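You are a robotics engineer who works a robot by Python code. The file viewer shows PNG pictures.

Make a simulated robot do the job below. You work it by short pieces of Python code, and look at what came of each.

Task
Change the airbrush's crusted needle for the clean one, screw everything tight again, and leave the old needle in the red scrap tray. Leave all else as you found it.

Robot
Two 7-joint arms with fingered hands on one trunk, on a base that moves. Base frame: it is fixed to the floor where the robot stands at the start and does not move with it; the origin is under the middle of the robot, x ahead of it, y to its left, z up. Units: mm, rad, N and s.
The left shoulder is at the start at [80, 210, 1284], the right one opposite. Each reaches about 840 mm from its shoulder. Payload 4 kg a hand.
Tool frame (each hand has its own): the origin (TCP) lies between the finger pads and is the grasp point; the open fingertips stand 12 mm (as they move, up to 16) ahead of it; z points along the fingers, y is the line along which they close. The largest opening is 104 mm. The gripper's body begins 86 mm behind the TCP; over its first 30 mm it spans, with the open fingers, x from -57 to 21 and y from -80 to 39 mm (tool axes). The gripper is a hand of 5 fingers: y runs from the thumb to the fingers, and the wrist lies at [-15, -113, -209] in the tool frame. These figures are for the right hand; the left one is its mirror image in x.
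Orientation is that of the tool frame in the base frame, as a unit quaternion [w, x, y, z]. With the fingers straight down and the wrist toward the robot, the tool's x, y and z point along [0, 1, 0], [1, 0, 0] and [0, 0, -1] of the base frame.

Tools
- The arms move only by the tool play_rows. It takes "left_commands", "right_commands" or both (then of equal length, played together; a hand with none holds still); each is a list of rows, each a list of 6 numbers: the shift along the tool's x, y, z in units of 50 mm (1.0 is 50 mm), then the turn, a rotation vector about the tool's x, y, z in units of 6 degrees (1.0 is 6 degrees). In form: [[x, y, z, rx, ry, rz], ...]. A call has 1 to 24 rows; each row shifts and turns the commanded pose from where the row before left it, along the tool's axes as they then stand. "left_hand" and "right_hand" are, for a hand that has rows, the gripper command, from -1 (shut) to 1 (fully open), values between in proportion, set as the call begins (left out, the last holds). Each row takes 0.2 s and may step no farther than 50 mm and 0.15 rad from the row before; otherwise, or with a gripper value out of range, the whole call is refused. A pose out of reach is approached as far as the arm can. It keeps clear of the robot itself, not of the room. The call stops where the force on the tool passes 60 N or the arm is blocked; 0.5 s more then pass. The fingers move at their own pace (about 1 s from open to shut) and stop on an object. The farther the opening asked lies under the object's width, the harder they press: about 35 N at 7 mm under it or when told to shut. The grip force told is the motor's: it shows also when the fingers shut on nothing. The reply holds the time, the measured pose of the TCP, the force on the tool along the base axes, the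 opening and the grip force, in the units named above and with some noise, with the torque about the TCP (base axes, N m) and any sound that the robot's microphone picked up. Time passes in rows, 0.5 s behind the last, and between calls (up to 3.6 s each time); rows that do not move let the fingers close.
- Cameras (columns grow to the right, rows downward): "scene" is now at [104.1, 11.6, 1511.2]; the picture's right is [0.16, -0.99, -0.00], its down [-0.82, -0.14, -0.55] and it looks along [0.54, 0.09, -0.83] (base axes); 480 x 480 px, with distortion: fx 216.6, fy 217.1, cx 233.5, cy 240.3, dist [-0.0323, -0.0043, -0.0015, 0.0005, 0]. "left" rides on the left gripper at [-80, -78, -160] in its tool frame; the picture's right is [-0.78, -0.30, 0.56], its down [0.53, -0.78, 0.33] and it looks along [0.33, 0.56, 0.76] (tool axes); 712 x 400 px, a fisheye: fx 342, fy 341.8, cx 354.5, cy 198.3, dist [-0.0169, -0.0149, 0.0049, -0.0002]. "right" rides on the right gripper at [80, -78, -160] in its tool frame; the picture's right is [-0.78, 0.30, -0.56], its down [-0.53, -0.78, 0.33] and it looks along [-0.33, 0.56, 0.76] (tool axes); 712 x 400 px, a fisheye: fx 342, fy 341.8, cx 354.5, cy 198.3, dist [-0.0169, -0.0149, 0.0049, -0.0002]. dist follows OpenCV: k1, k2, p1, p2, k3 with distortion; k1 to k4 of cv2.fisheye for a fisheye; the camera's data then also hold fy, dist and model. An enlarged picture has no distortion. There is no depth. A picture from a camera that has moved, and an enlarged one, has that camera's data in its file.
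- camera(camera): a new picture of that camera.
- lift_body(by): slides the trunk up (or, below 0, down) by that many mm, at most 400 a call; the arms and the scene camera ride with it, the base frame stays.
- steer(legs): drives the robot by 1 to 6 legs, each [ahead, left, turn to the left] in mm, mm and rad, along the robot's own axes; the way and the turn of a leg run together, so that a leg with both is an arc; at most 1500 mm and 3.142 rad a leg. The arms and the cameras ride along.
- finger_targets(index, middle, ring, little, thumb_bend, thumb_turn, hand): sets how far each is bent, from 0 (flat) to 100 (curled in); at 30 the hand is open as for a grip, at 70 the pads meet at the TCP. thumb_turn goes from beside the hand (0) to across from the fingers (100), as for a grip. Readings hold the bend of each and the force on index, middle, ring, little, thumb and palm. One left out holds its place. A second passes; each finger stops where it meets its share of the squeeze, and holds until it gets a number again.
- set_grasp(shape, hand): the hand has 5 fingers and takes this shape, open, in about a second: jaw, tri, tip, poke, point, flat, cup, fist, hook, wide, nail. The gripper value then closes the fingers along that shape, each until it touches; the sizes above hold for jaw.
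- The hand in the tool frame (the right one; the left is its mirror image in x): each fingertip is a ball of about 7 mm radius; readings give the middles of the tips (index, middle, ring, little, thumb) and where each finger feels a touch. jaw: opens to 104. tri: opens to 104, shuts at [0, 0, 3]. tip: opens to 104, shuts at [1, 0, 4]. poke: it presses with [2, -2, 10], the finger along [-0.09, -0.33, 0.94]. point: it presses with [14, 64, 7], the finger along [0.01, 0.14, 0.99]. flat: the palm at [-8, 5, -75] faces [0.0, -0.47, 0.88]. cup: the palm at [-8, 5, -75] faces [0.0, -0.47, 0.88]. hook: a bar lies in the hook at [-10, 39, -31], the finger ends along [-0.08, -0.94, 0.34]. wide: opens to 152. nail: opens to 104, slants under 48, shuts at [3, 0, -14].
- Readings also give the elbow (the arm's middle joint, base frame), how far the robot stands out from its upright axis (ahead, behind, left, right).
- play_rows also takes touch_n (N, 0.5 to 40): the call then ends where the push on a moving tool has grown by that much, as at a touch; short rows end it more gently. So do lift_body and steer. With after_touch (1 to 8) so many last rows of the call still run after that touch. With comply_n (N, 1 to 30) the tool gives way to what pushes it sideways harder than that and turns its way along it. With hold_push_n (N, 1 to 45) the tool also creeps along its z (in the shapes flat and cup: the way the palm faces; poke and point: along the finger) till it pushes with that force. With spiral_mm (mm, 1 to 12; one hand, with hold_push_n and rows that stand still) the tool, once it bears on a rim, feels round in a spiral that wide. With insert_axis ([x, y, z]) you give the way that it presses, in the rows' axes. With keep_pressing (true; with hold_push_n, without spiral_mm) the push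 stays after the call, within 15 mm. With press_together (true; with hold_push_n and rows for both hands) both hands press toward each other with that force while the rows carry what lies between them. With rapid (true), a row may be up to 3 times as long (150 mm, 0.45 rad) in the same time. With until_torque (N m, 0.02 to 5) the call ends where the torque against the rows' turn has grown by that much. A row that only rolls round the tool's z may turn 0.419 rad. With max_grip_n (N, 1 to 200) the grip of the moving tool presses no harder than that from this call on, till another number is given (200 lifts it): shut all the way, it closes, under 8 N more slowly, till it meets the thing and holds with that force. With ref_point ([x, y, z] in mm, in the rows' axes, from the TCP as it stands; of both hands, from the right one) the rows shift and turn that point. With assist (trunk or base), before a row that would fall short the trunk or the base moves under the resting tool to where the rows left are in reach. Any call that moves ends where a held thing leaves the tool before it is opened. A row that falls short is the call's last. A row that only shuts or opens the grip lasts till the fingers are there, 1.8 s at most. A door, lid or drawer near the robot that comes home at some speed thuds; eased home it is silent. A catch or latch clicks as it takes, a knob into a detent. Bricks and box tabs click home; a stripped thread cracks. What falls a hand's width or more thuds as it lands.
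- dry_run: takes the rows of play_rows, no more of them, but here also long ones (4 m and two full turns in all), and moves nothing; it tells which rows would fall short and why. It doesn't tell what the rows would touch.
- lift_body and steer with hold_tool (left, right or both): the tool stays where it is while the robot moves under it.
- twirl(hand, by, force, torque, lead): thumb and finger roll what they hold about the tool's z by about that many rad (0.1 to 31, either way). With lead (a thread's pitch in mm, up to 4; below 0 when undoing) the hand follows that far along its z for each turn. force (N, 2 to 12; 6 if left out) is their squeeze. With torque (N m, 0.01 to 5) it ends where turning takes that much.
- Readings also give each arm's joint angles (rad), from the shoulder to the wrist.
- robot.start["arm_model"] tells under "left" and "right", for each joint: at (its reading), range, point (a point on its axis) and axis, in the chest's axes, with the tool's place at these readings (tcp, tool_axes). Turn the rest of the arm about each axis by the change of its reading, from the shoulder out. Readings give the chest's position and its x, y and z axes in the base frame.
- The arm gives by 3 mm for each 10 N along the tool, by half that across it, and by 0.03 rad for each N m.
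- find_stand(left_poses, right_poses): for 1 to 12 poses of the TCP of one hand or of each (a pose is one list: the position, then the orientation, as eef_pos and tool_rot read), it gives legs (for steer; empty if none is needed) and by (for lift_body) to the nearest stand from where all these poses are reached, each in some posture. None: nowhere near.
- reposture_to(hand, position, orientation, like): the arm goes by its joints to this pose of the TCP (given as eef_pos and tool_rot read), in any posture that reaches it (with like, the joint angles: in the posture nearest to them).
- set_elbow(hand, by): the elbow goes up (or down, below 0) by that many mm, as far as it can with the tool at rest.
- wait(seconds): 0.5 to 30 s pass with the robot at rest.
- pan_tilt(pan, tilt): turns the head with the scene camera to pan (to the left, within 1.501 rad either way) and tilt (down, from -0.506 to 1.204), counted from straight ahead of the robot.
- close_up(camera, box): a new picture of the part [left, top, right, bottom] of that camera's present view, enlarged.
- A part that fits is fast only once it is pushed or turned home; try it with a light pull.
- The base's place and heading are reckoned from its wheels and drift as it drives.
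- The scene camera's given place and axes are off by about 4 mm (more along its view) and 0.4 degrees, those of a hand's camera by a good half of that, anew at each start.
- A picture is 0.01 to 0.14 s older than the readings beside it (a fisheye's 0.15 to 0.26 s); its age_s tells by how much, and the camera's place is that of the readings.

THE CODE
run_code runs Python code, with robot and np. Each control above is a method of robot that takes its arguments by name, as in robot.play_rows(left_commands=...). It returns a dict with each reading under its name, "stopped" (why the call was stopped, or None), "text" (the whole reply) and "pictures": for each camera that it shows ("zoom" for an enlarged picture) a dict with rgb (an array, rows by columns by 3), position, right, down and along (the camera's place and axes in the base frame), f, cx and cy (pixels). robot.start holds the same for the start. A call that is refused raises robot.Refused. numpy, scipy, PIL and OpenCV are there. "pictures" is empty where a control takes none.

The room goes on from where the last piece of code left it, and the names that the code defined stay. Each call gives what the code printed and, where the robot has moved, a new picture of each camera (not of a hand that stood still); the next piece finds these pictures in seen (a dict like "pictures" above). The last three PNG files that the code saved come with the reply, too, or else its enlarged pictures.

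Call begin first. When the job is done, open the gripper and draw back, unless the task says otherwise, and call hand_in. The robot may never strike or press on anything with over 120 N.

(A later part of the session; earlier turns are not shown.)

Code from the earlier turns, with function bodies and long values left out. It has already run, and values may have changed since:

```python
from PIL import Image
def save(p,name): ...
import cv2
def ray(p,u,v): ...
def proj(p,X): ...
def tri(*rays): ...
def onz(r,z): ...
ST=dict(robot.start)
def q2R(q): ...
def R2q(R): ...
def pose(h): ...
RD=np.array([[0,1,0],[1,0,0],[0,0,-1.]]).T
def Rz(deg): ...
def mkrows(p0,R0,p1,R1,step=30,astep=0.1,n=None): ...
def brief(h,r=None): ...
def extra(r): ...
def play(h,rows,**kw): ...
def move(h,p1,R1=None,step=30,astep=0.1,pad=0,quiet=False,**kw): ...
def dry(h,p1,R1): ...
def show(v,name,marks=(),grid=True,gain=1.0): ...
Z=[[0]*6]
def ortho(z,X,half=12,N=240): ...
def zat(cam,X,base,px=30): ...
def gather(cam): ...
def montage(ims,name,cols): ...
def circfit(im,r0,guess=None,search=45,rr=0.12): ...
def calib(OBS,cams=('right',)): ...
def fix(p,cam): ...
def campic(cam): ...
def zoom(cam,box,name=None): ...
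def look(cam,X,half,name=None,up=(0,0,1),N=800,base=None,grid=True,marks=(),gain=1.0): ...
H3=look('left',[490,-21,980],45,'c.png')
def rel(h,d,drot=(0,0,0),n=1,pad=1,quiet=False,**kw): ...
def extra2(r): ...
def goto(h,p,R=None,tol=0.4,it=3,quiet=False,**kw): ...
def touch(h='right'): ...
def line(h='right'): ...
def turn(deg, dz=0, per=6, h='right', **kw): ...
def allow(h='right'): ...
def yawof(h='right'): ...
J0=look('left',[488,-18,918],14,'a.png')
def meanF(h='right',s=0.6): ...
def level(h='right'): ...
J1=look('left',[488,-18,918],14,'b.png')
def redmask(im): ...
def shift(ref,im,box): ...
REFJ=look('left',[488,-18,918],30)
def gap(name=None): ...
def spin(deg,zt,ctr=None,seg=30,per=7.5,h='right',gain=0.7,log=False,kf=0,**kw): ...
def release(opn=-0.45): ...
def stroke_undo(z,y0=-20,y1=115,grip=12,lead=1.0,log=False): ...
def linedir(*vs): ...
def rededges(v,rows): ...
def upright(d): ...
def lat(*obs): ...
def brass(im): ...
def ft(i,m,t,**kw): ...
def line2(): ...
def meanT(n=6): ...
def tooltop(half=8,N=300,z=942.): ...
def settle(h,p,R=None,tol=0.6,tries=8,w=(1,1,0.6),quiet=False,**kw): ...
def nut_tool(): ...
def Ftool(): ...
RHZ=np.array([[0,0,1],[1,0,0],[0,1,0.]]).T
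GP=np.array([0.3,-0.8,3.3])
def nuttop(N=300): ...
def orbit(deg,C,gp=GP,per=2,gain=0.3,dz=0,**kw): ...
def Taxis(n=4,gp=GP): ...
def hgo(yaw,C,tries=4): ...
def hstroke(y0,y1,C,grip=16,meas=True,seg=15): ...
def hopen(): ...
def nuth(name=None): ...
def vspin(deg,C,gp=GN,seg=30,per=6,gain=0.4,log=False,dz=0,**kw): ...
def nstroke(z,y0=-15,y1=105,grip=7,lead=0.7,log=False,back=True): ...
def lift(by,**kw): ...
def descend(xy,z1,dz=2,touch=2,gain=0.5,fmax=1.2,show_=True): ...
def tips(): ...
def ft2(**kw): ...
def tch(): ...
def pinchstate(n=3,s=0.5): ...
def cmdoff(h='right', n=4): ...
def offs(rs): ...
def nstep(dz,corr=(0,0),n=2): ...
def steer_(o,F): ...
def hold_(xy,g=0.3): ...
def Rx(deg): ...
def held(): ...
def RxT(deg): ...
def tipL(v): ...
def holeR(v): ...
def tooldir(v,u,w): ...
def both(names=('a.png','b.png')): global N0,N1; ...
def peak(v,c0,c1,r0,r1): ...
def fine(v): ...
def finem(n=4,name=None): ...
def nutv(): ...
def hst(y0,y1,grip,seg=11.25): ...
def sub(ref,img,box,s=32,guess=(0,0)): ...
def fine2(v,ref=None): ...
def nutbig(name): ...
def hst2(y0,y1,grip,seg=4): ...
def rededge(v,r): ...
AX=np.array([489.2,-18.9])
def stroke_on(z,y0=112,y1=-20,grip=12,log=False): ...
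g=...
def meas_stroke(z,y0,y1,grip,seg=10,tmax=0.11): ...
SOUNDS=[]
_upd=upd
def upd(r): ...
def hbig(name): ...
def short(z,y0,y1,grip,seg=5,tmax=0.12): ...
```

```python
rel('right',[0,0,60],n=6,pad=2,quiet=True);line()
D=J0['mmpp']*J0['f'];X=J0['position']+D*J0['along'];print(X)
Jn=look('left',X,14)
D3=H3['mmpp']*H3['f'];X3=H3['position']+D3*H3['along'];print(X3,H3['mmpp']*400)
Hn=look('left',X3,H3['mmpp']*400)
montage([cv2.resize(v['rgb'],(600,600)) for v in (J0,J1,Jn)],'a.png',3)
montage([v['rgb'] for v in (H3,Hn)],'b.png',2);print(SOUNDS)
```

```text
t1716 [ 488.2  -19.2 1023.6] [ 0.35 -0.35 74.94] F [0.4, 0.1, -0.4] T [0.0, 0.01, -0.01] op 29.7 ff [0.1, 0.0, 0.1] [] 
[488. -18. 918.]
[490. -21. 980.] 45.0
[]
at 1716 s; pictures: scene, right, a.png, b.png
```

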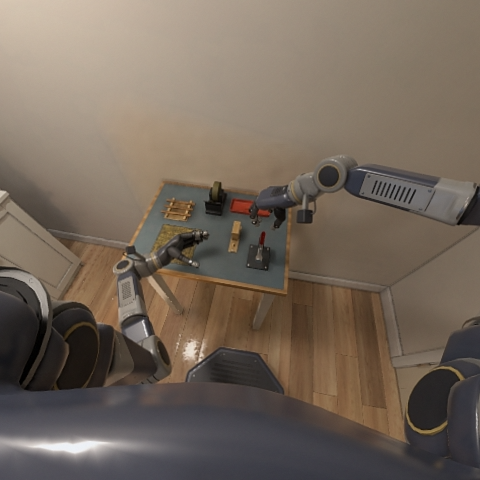

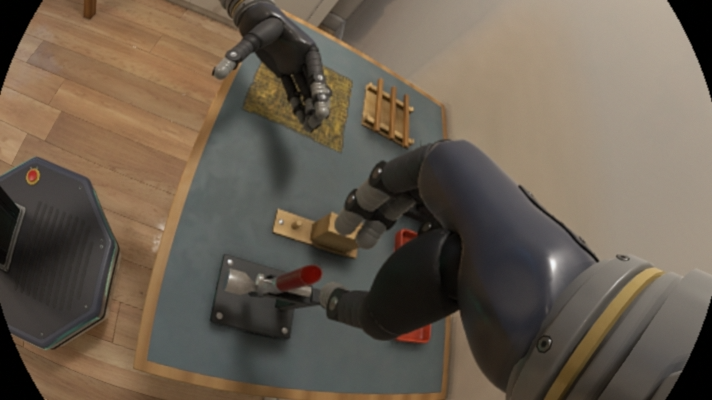

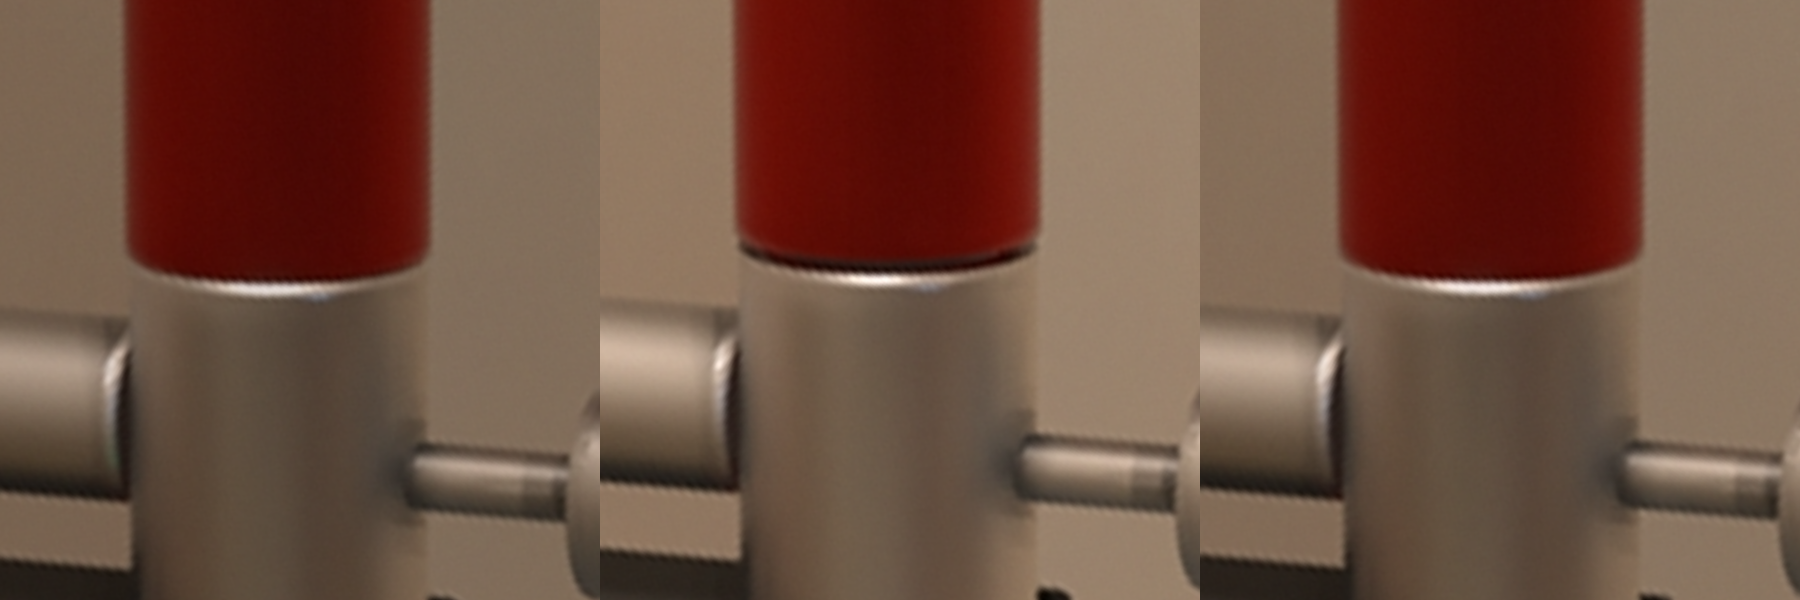

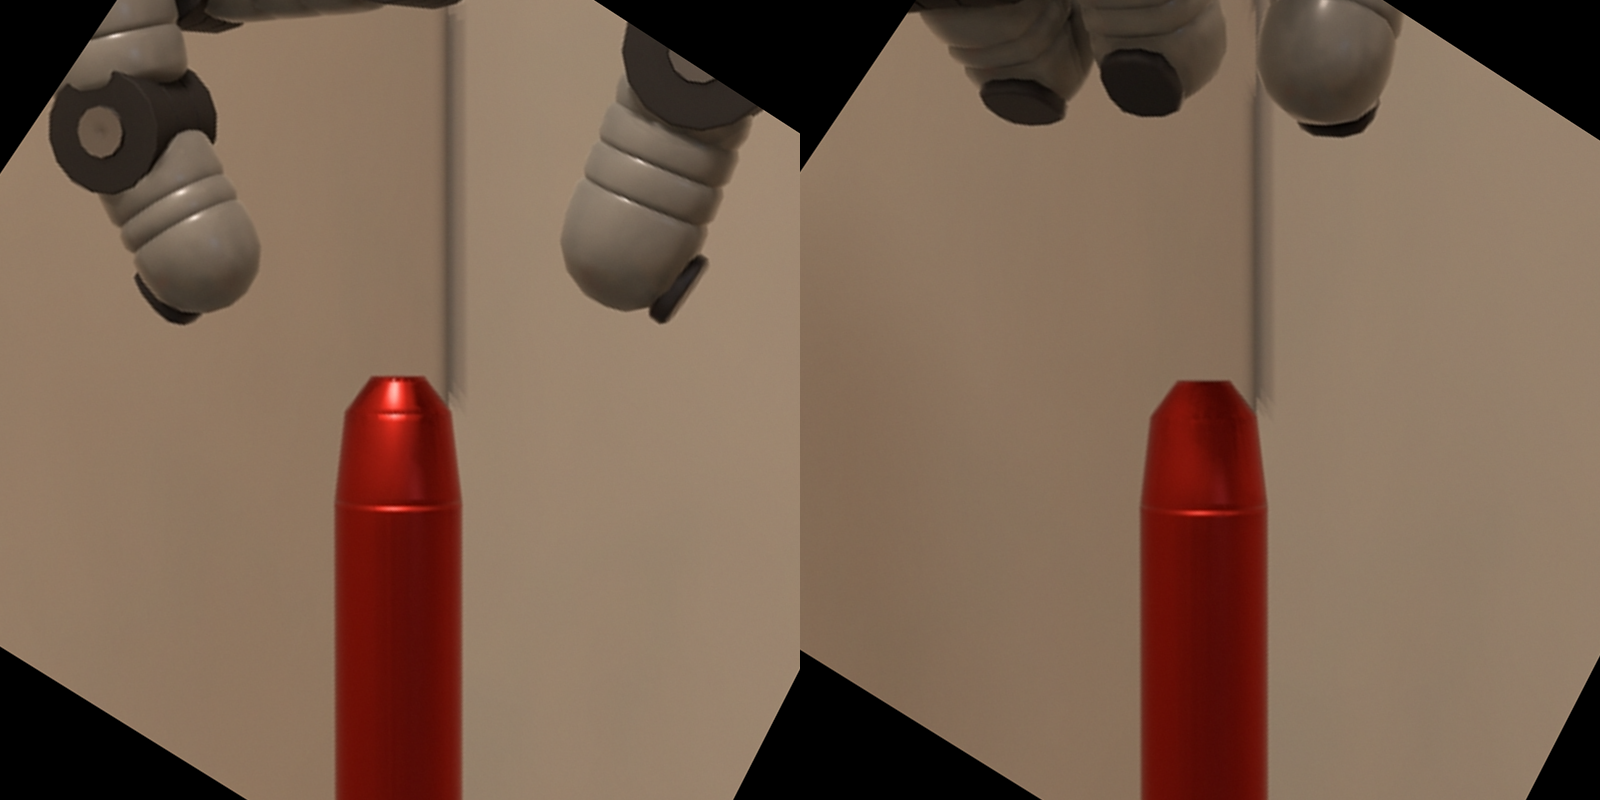

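```python
move('right',[480,-80,1035],Rz(30)@RD,quiet=True)
upd(robot.set_grasp(shape='tip',hand='right'));play('right',Z*4,right_hand=-0.4)
move('right',[465,-120,1000],Rz(-25)@RHZ,quiet=True)
NCL=np.array([489.9,-19.3,946.0])
R=Rz(-5)@RHZ;P=NCL-R@GP
move('right',P-50*R[:,2],R,step=20,touch_n=8,quiet=True)
settle('right',P-15*R[:,2],R,step=10,touch_n=4,tries=2)
settle('right',P,R,step=5,touch_n=4,tries=3)
upd(robot.wait(seconds=0.5))
v=look('left',[488,-18,940],45,'a.png')
X=np.array([488.0,-18.5,963]);W2=look('right',X,11,'b.png');d=W2['position']-X;print(np.degrees(np.arctan2(d[1],d[0])))
```

```text
t1734 [489.8 -37.4 944.6] [89.82 -3.6  -4.14] F [0.1, -0.1, 0.2] T [0.0, 0.0, -0.01] op 26.7 ff [0.1, 0.0, 0.0] [] 
t1735 [490.3 -22.6 945.1] [89.88 -3.96 -3.69] F [-0.3, 0.5, -0.6] T [0.0, -0.03, -0.04] op 26.7 ff [0.0, 0.0, 0.0] [] 
-121.09241175199098
at 1736 s; pictures: scene, right, a.png, b.png
```

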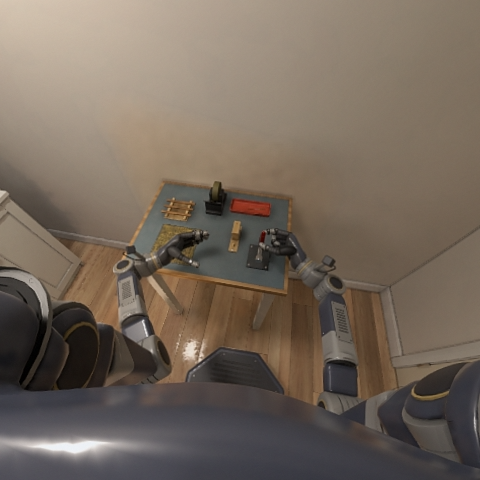

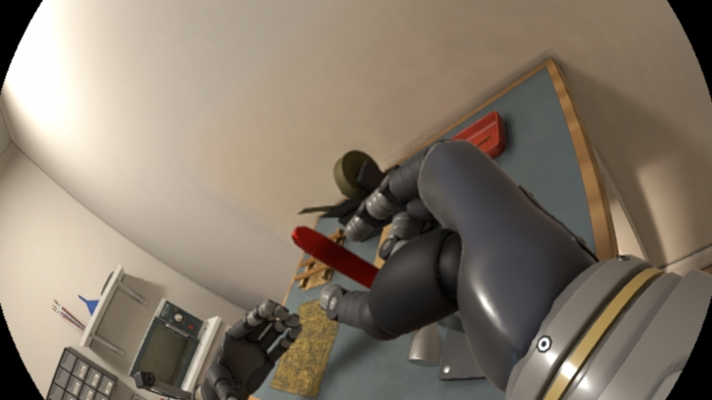

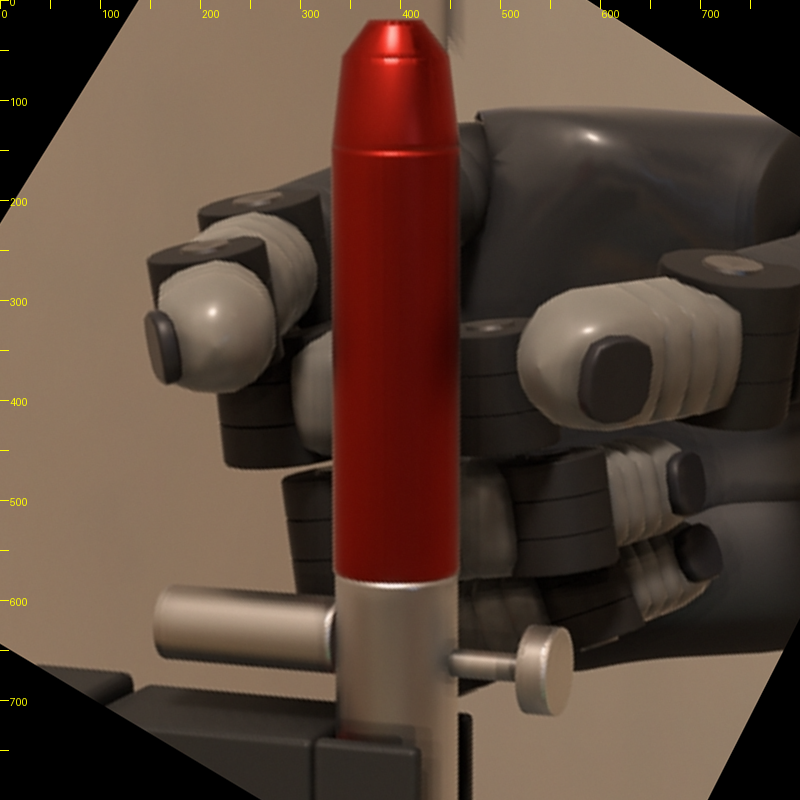

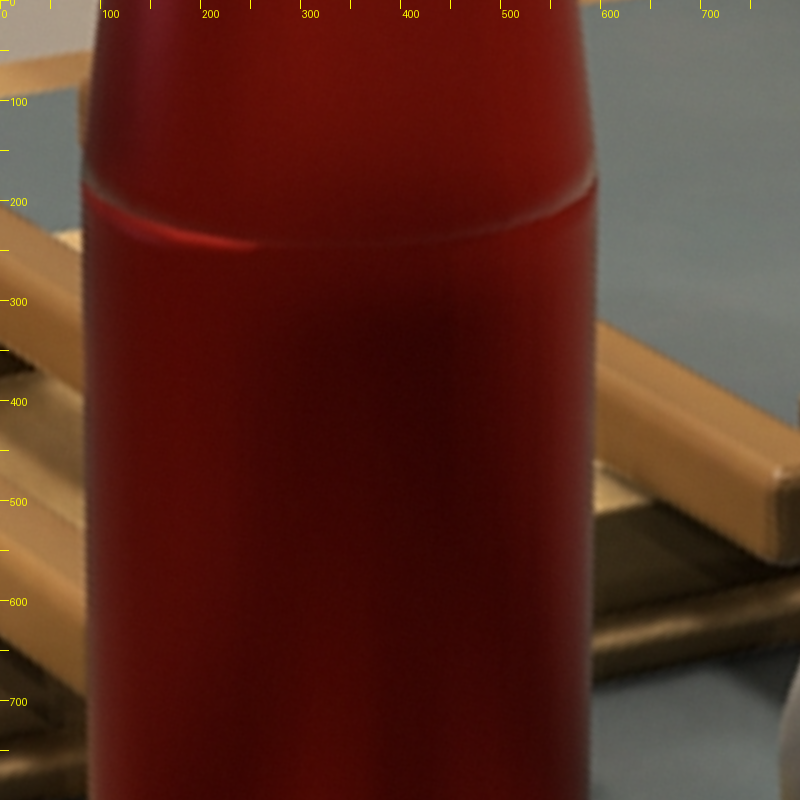

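```python
hgo(2,NCL);line()
T0=Taxis(6)[0]
play('right',Z*5,right_hand=-1,max_grip_n=10);play('right',Z*3,max_grip_n=17);line()
Ts=[Taxis(4)[0]]
for i in range(8):
    if abs(pose('right')[0][2]-NCL[2])>4: print('abort');break
    orbit(-3,NCL,per=1.5,gain=0.2);line()
    if abs(pose('right')[0][2]-NCL[2])>4: print('abort');break
    Ts.append(Taxis(5)[0])
    if Ts[-1]>0.125 or SOUNDS: break
play('right',Z*4,right_hand=-0.4);upd(robot.wait(seconds=0.5));print(T0,Ts,SOUNDS)
hgo(-5,NCL);upd(robot.wait(seconds=0.5))
W3=look('right',X,11,'b.png');d=W3['position']-X;print(np.degrees(np.arctan2(d[1],d[0])))
print(gap('a.png'))
```

```text
t1739 [491.4 -23.1 946.9] [89.99  1.44  1.44] F [0.2, -0.5, 0.8] T [0.03, -0.01, 0.02] op 26.7 ff [0.0, 0.0, 0.0] [] 
t1745 [491.1 -22.7 947.1] [89.93  1.53  1.44] F [-1.4, 1.5, 0.0] T [0.01, 0.01, 0.04] op 6.1 ff [16.0, 0.0, 16.6] [' [[1.0, 6.0, 2.5], -, -, -, [-0.2, -8.6, 3.6]]'] 
t1748 [490.7 -22.9 946.6] [90.   -0.9  -0.54] F [-2.8, 0.0, 0.0] T [0.03, 0.06, 0.09] op 6.1 ff [16.5, 0.0, 18.9] [' [[1.0, 5.9, 2.9], -, -, -, [-0.5, -7.6, 4.3]]'] 
t1751 [491.2 -22.6 947.1] [89.91 -3.15 -2.88] F [-1.4, -0.8, 1.0] T [0.0, 0.01, 0.1] op 4.8 ff [15.5, 0.0, 17.8] [' [[1.2, 4.9, 3.8], -, -, -, [-0.2, -8.6, 4.5]]'] 
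t1754 [489.9 -24.4 945.4] [89.82 -5.58 -5.49] F [1.2, -4.0, 0.3] T [0.0, 0.02, 0.02] op 4.6 ff [15.6, 0.0, 14.9] [' [[0.7, 4.5, 6.6], -, -, -, [0.7, -7.8, 5.0]]'] 
t1758 [489.4 -24.7 945.5] [89.81 -8.02 -7.57] F [-0.5, -3.8, 0.8] T [0.03, 0.02, 0.04] op 5.1 ff [16.0, 0.0, 16.6] [' [[1.3, 4.7, 4.7], -, -, -, [-0.1, -8.5, 5.3]]'] 
t1761 [489.6 -24.9 945. ] [ 89.82 -10.1  -10.1 ] F [-3.3, -5.3, -0.1] T [0.0, 0.04, 0.06] op 5.2 ff [15.7, 0.0, 18.5] [' [[1.6, 5.1, 5.0], -, -, -, [-0.5, -7.8, 4.2]]'] 
t1764 [489.2 -24.9 944.8] [ 89.38 -12.36 -12.36] F [-3.2, -7.2, 1.4] T [0.01, 0.05, 0.06] op 5.2 ff [16.3, 0.1, 19.8] [' [[1.0, 5.3, 5.1], -, -, -, [0.5, -8.0, 4.7]]'] 
t1768 [488.6 -26.  946.1] [ 89.39 -14.91 -14.82] F [-4.4, -7.9, 0.5] T [0.02, 0.03, 0.13] op 4.6 ff [15.1, 0.0, 20.3] [' [[1.0, 3.8, 4.5], -, -, -, [0.1, -9.1, 5.5]]'] 
-0.002 [np.float64(0.03), np.float64(0.097), np.float64(0.083), np.float64(-0.009), np.float64(0.022), np.float64(0.056), np.float64(0.098), np.float64(0.144)] []
-120.85186709318482
1.5
at 1778 s; pictures: scene, right, b.png, a.png
```

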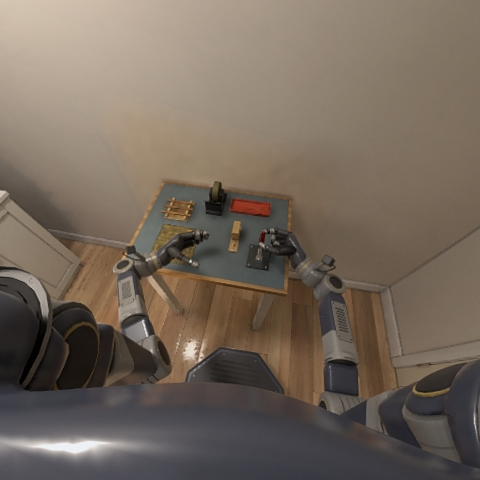

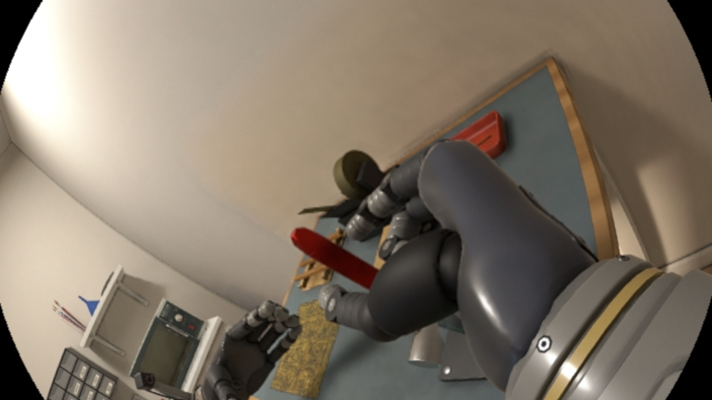

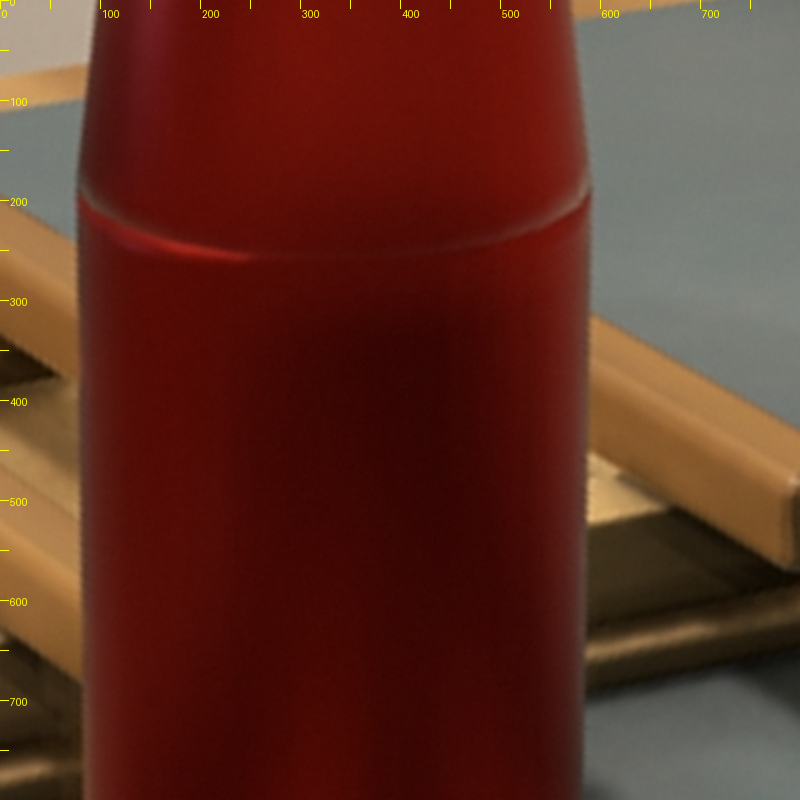

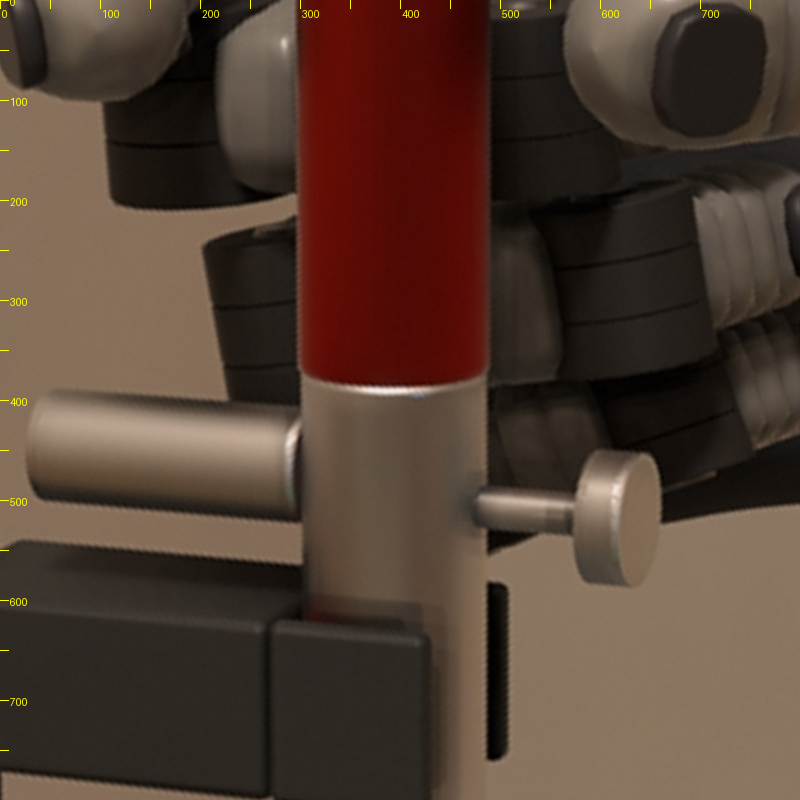

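```python
p,R=pose('right')
move('right',p-70*R[:,2],R,step=15,quiet=True)
move('right',[470,-120,1030],Rz(-15)@RHZ,quiet=True)
move('right',[480,-110,1080],Rz(10)@RD,quiet=True)
upd(robot.set_grasp(shape='jaw',hand='right'));play('right',Z*5,right_hand=1,max_grip_n=200)
upd(robot.wait(seconds=0.5));line()
v=look('right',[732,37,808],110,'a.png')
pl,Rl=pose('left')
move('left',pl+[0,30,130],Rl,quiet=True)
print(robot.start['left_eef_pos'],robot.start['right_eef_pos'])
dry('left',[420,230,1090],RD);dry('right',[420,-230,1090],RD)
```

```text
t1788 [ 481.7 -110.2 1082.2] [ 0.41 -0.41  9.98] F [-0.1, 0.6, -0.5] T [0.02, -0.03, 0.0] op 96.0 ff [0.0, 0.0, 0.0] [] 
[545.8, 227.2, 1057.3] [455.7, -209.5, 1077.0]
every row is in reach
left fingertips at the last pose, as now bent (base frame): [[478.0, 223.0, 1086.0], [478.0, 240.0, 1085.0], [478.0, 257.0, 1089.0], [475.0, 272.0, 1108.0], [359.0, 229.0, 1088.0]]
every row is in reach
right fingertips at the last pose, as now bent (base frame): [[479.0, -224.0, 1086.0], [480.0, -241.0, 1085.0], [481.0, -258.0, 1089.0], [478.0, -273.0, 1108.0], [362.0, -231.0, 1087.0]]
at 1793 s; pictures: scene, right, left, a.png
```

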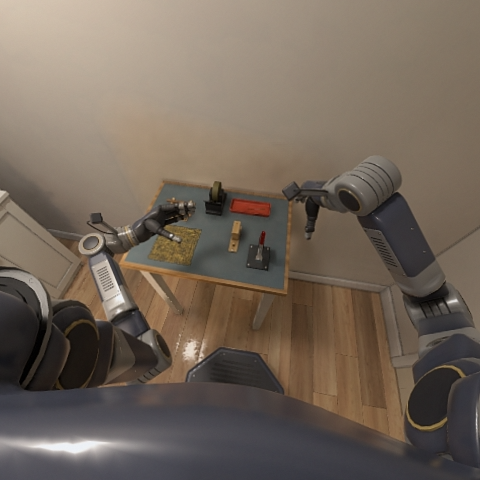

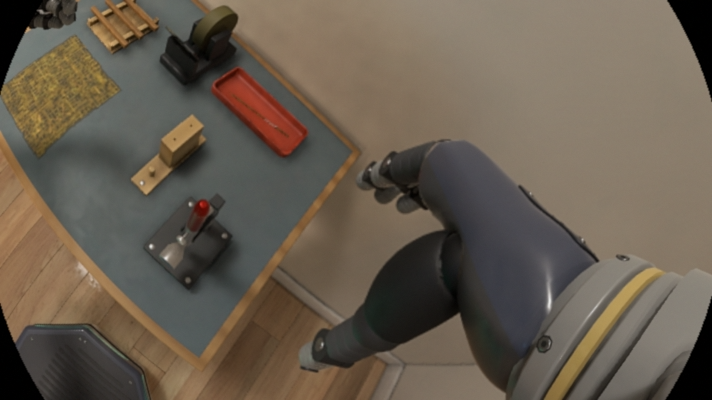

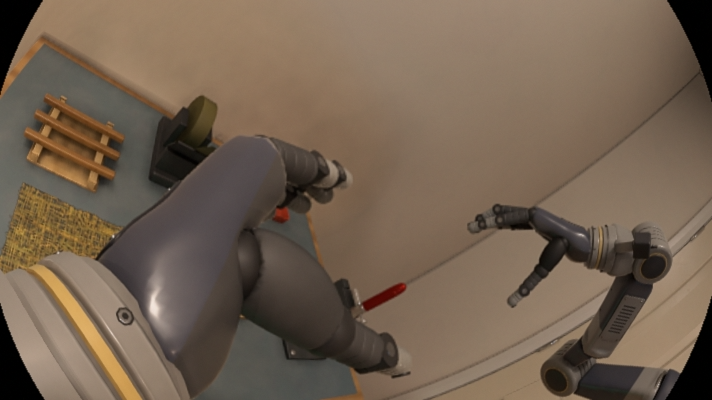

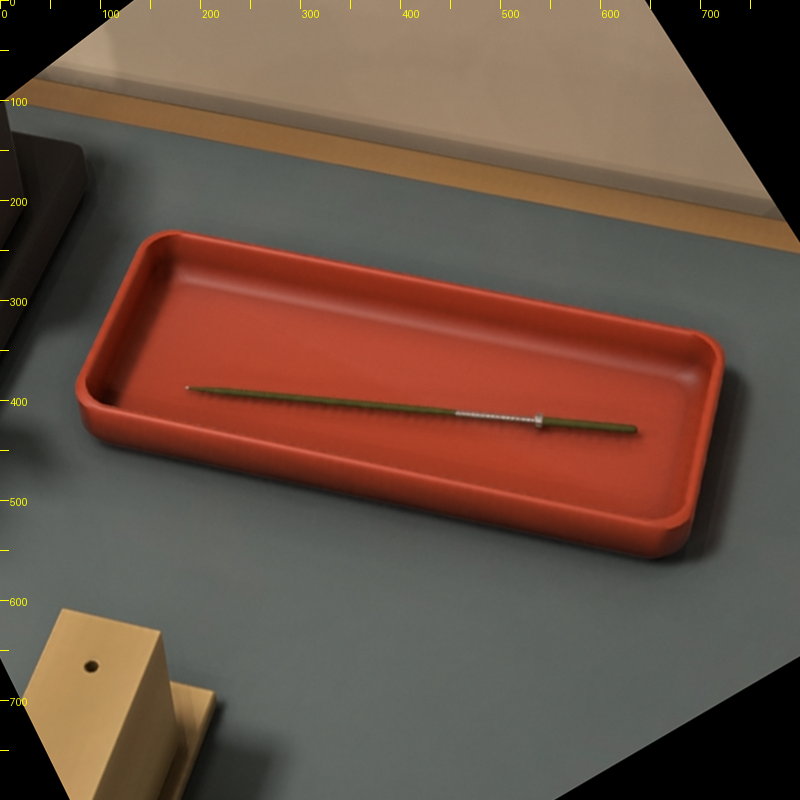

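```python
move('left',[420,230,1090],RD,quiet=True);move('right',[420,-230,1090],RD,quiet=True);upd(robot.wait(seconds=1))
line('left');line('right');print(SOUNDS)
s0=robot.start['pictures']['scene']['rgb'];s1=robot.camera(camera='scene')['pictures']['scene']['rgb']
f=lambda a:cv2.resize(np.ascontiguousarray(a[165:305,110:310]),None,fx=4.5,fy=4.5,interpolation=cv2.INTER_CUBIC)
Image.fromarray(np.hstack([f(s0),f(s1)])).save('a.png')
v=look('right',[488,-18,900],100,'b.png')
```

```text
t1801 [ 417.9  227.9 1089.3] [-0.4  -0.08  0.24] F [0.1, 0.2, 0.0] T [0.05, 0.02, 0.0] op 98.2 ff [0.1, 0.0, 0.0] [] 
t1801 [ 419.7 -231.9 1088.7] [-0.16  0.    0.32] F [0.1, 0.4, -0.8] T [-0.04, 0.0, 0.02] op 96.0 ff [0.0, 0.0, 0.1] [] 
[]
at 1804 s; pictures: scene, right, left, a.png, b.png
```

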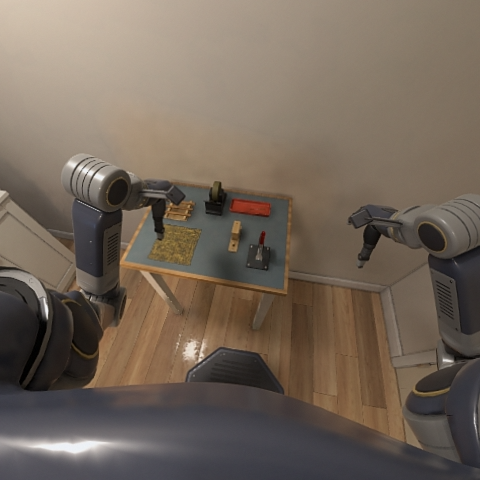

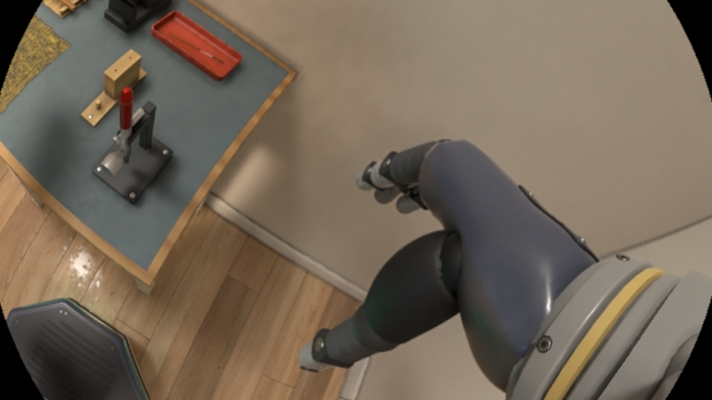

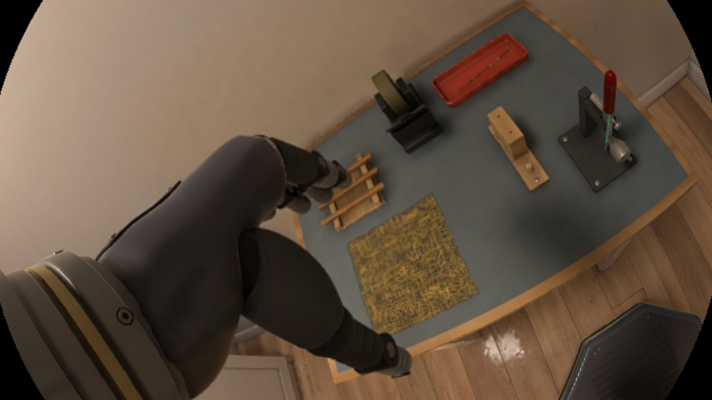

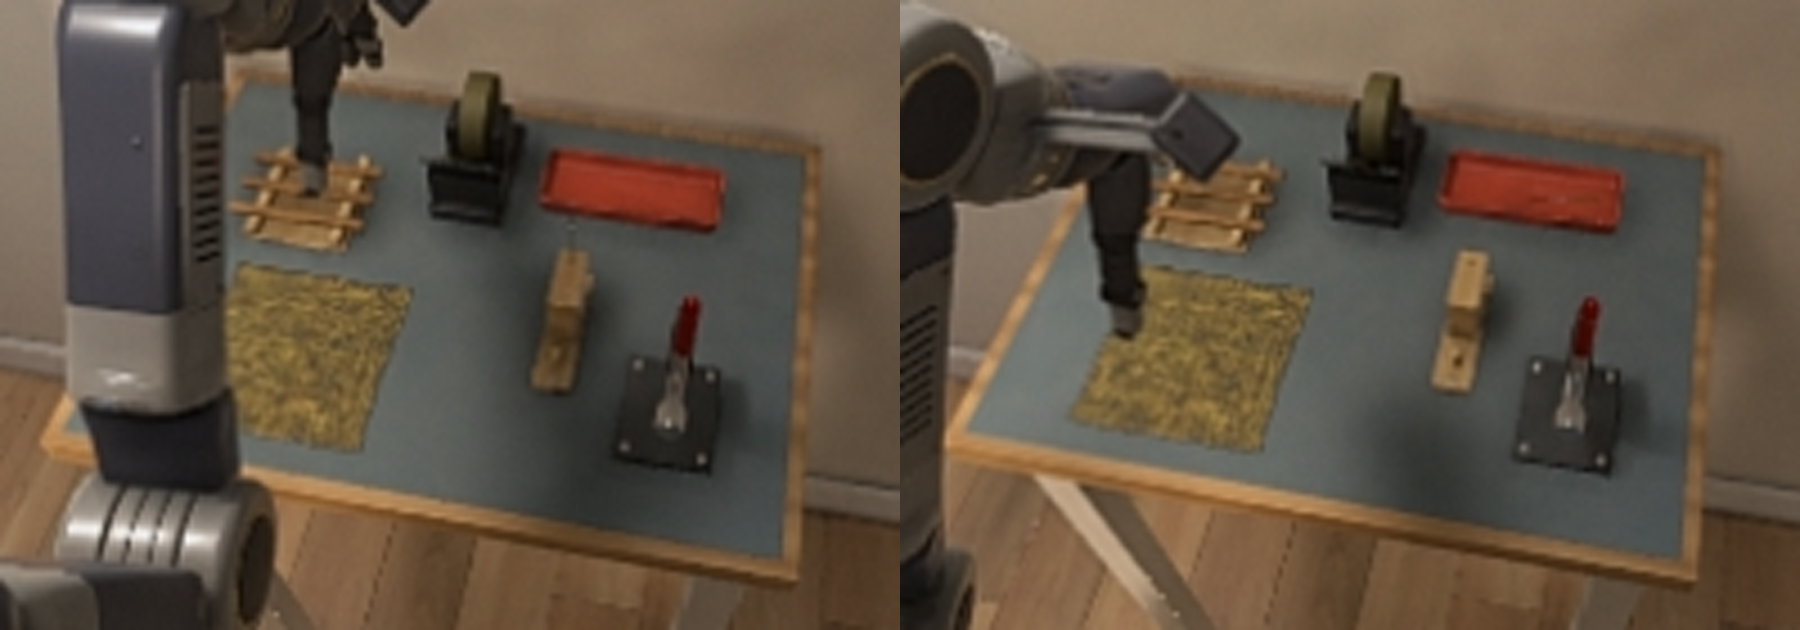

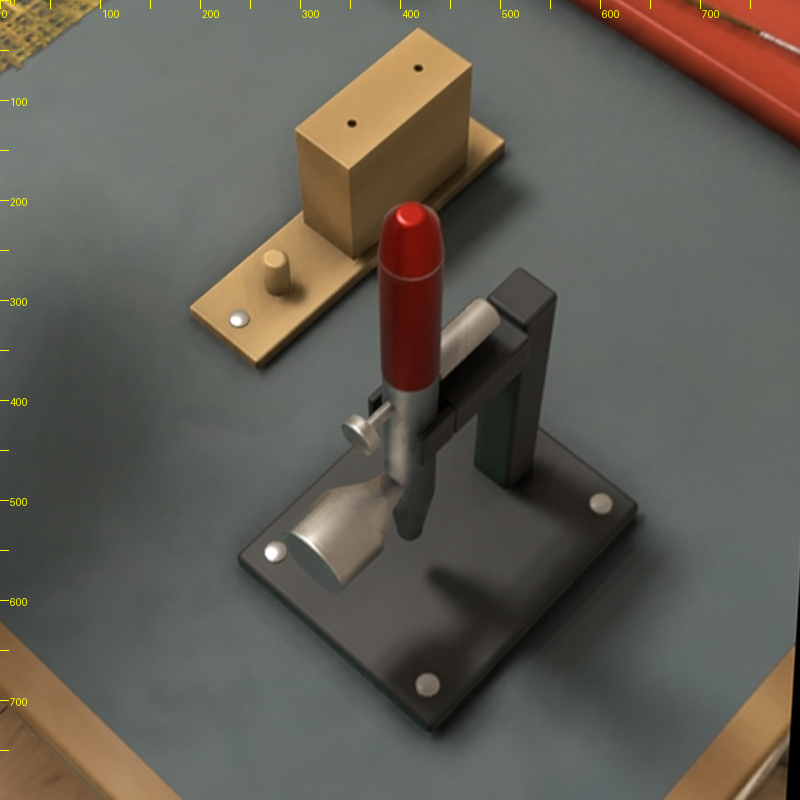

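Request:
hand_in()

```text
Handed in.
```

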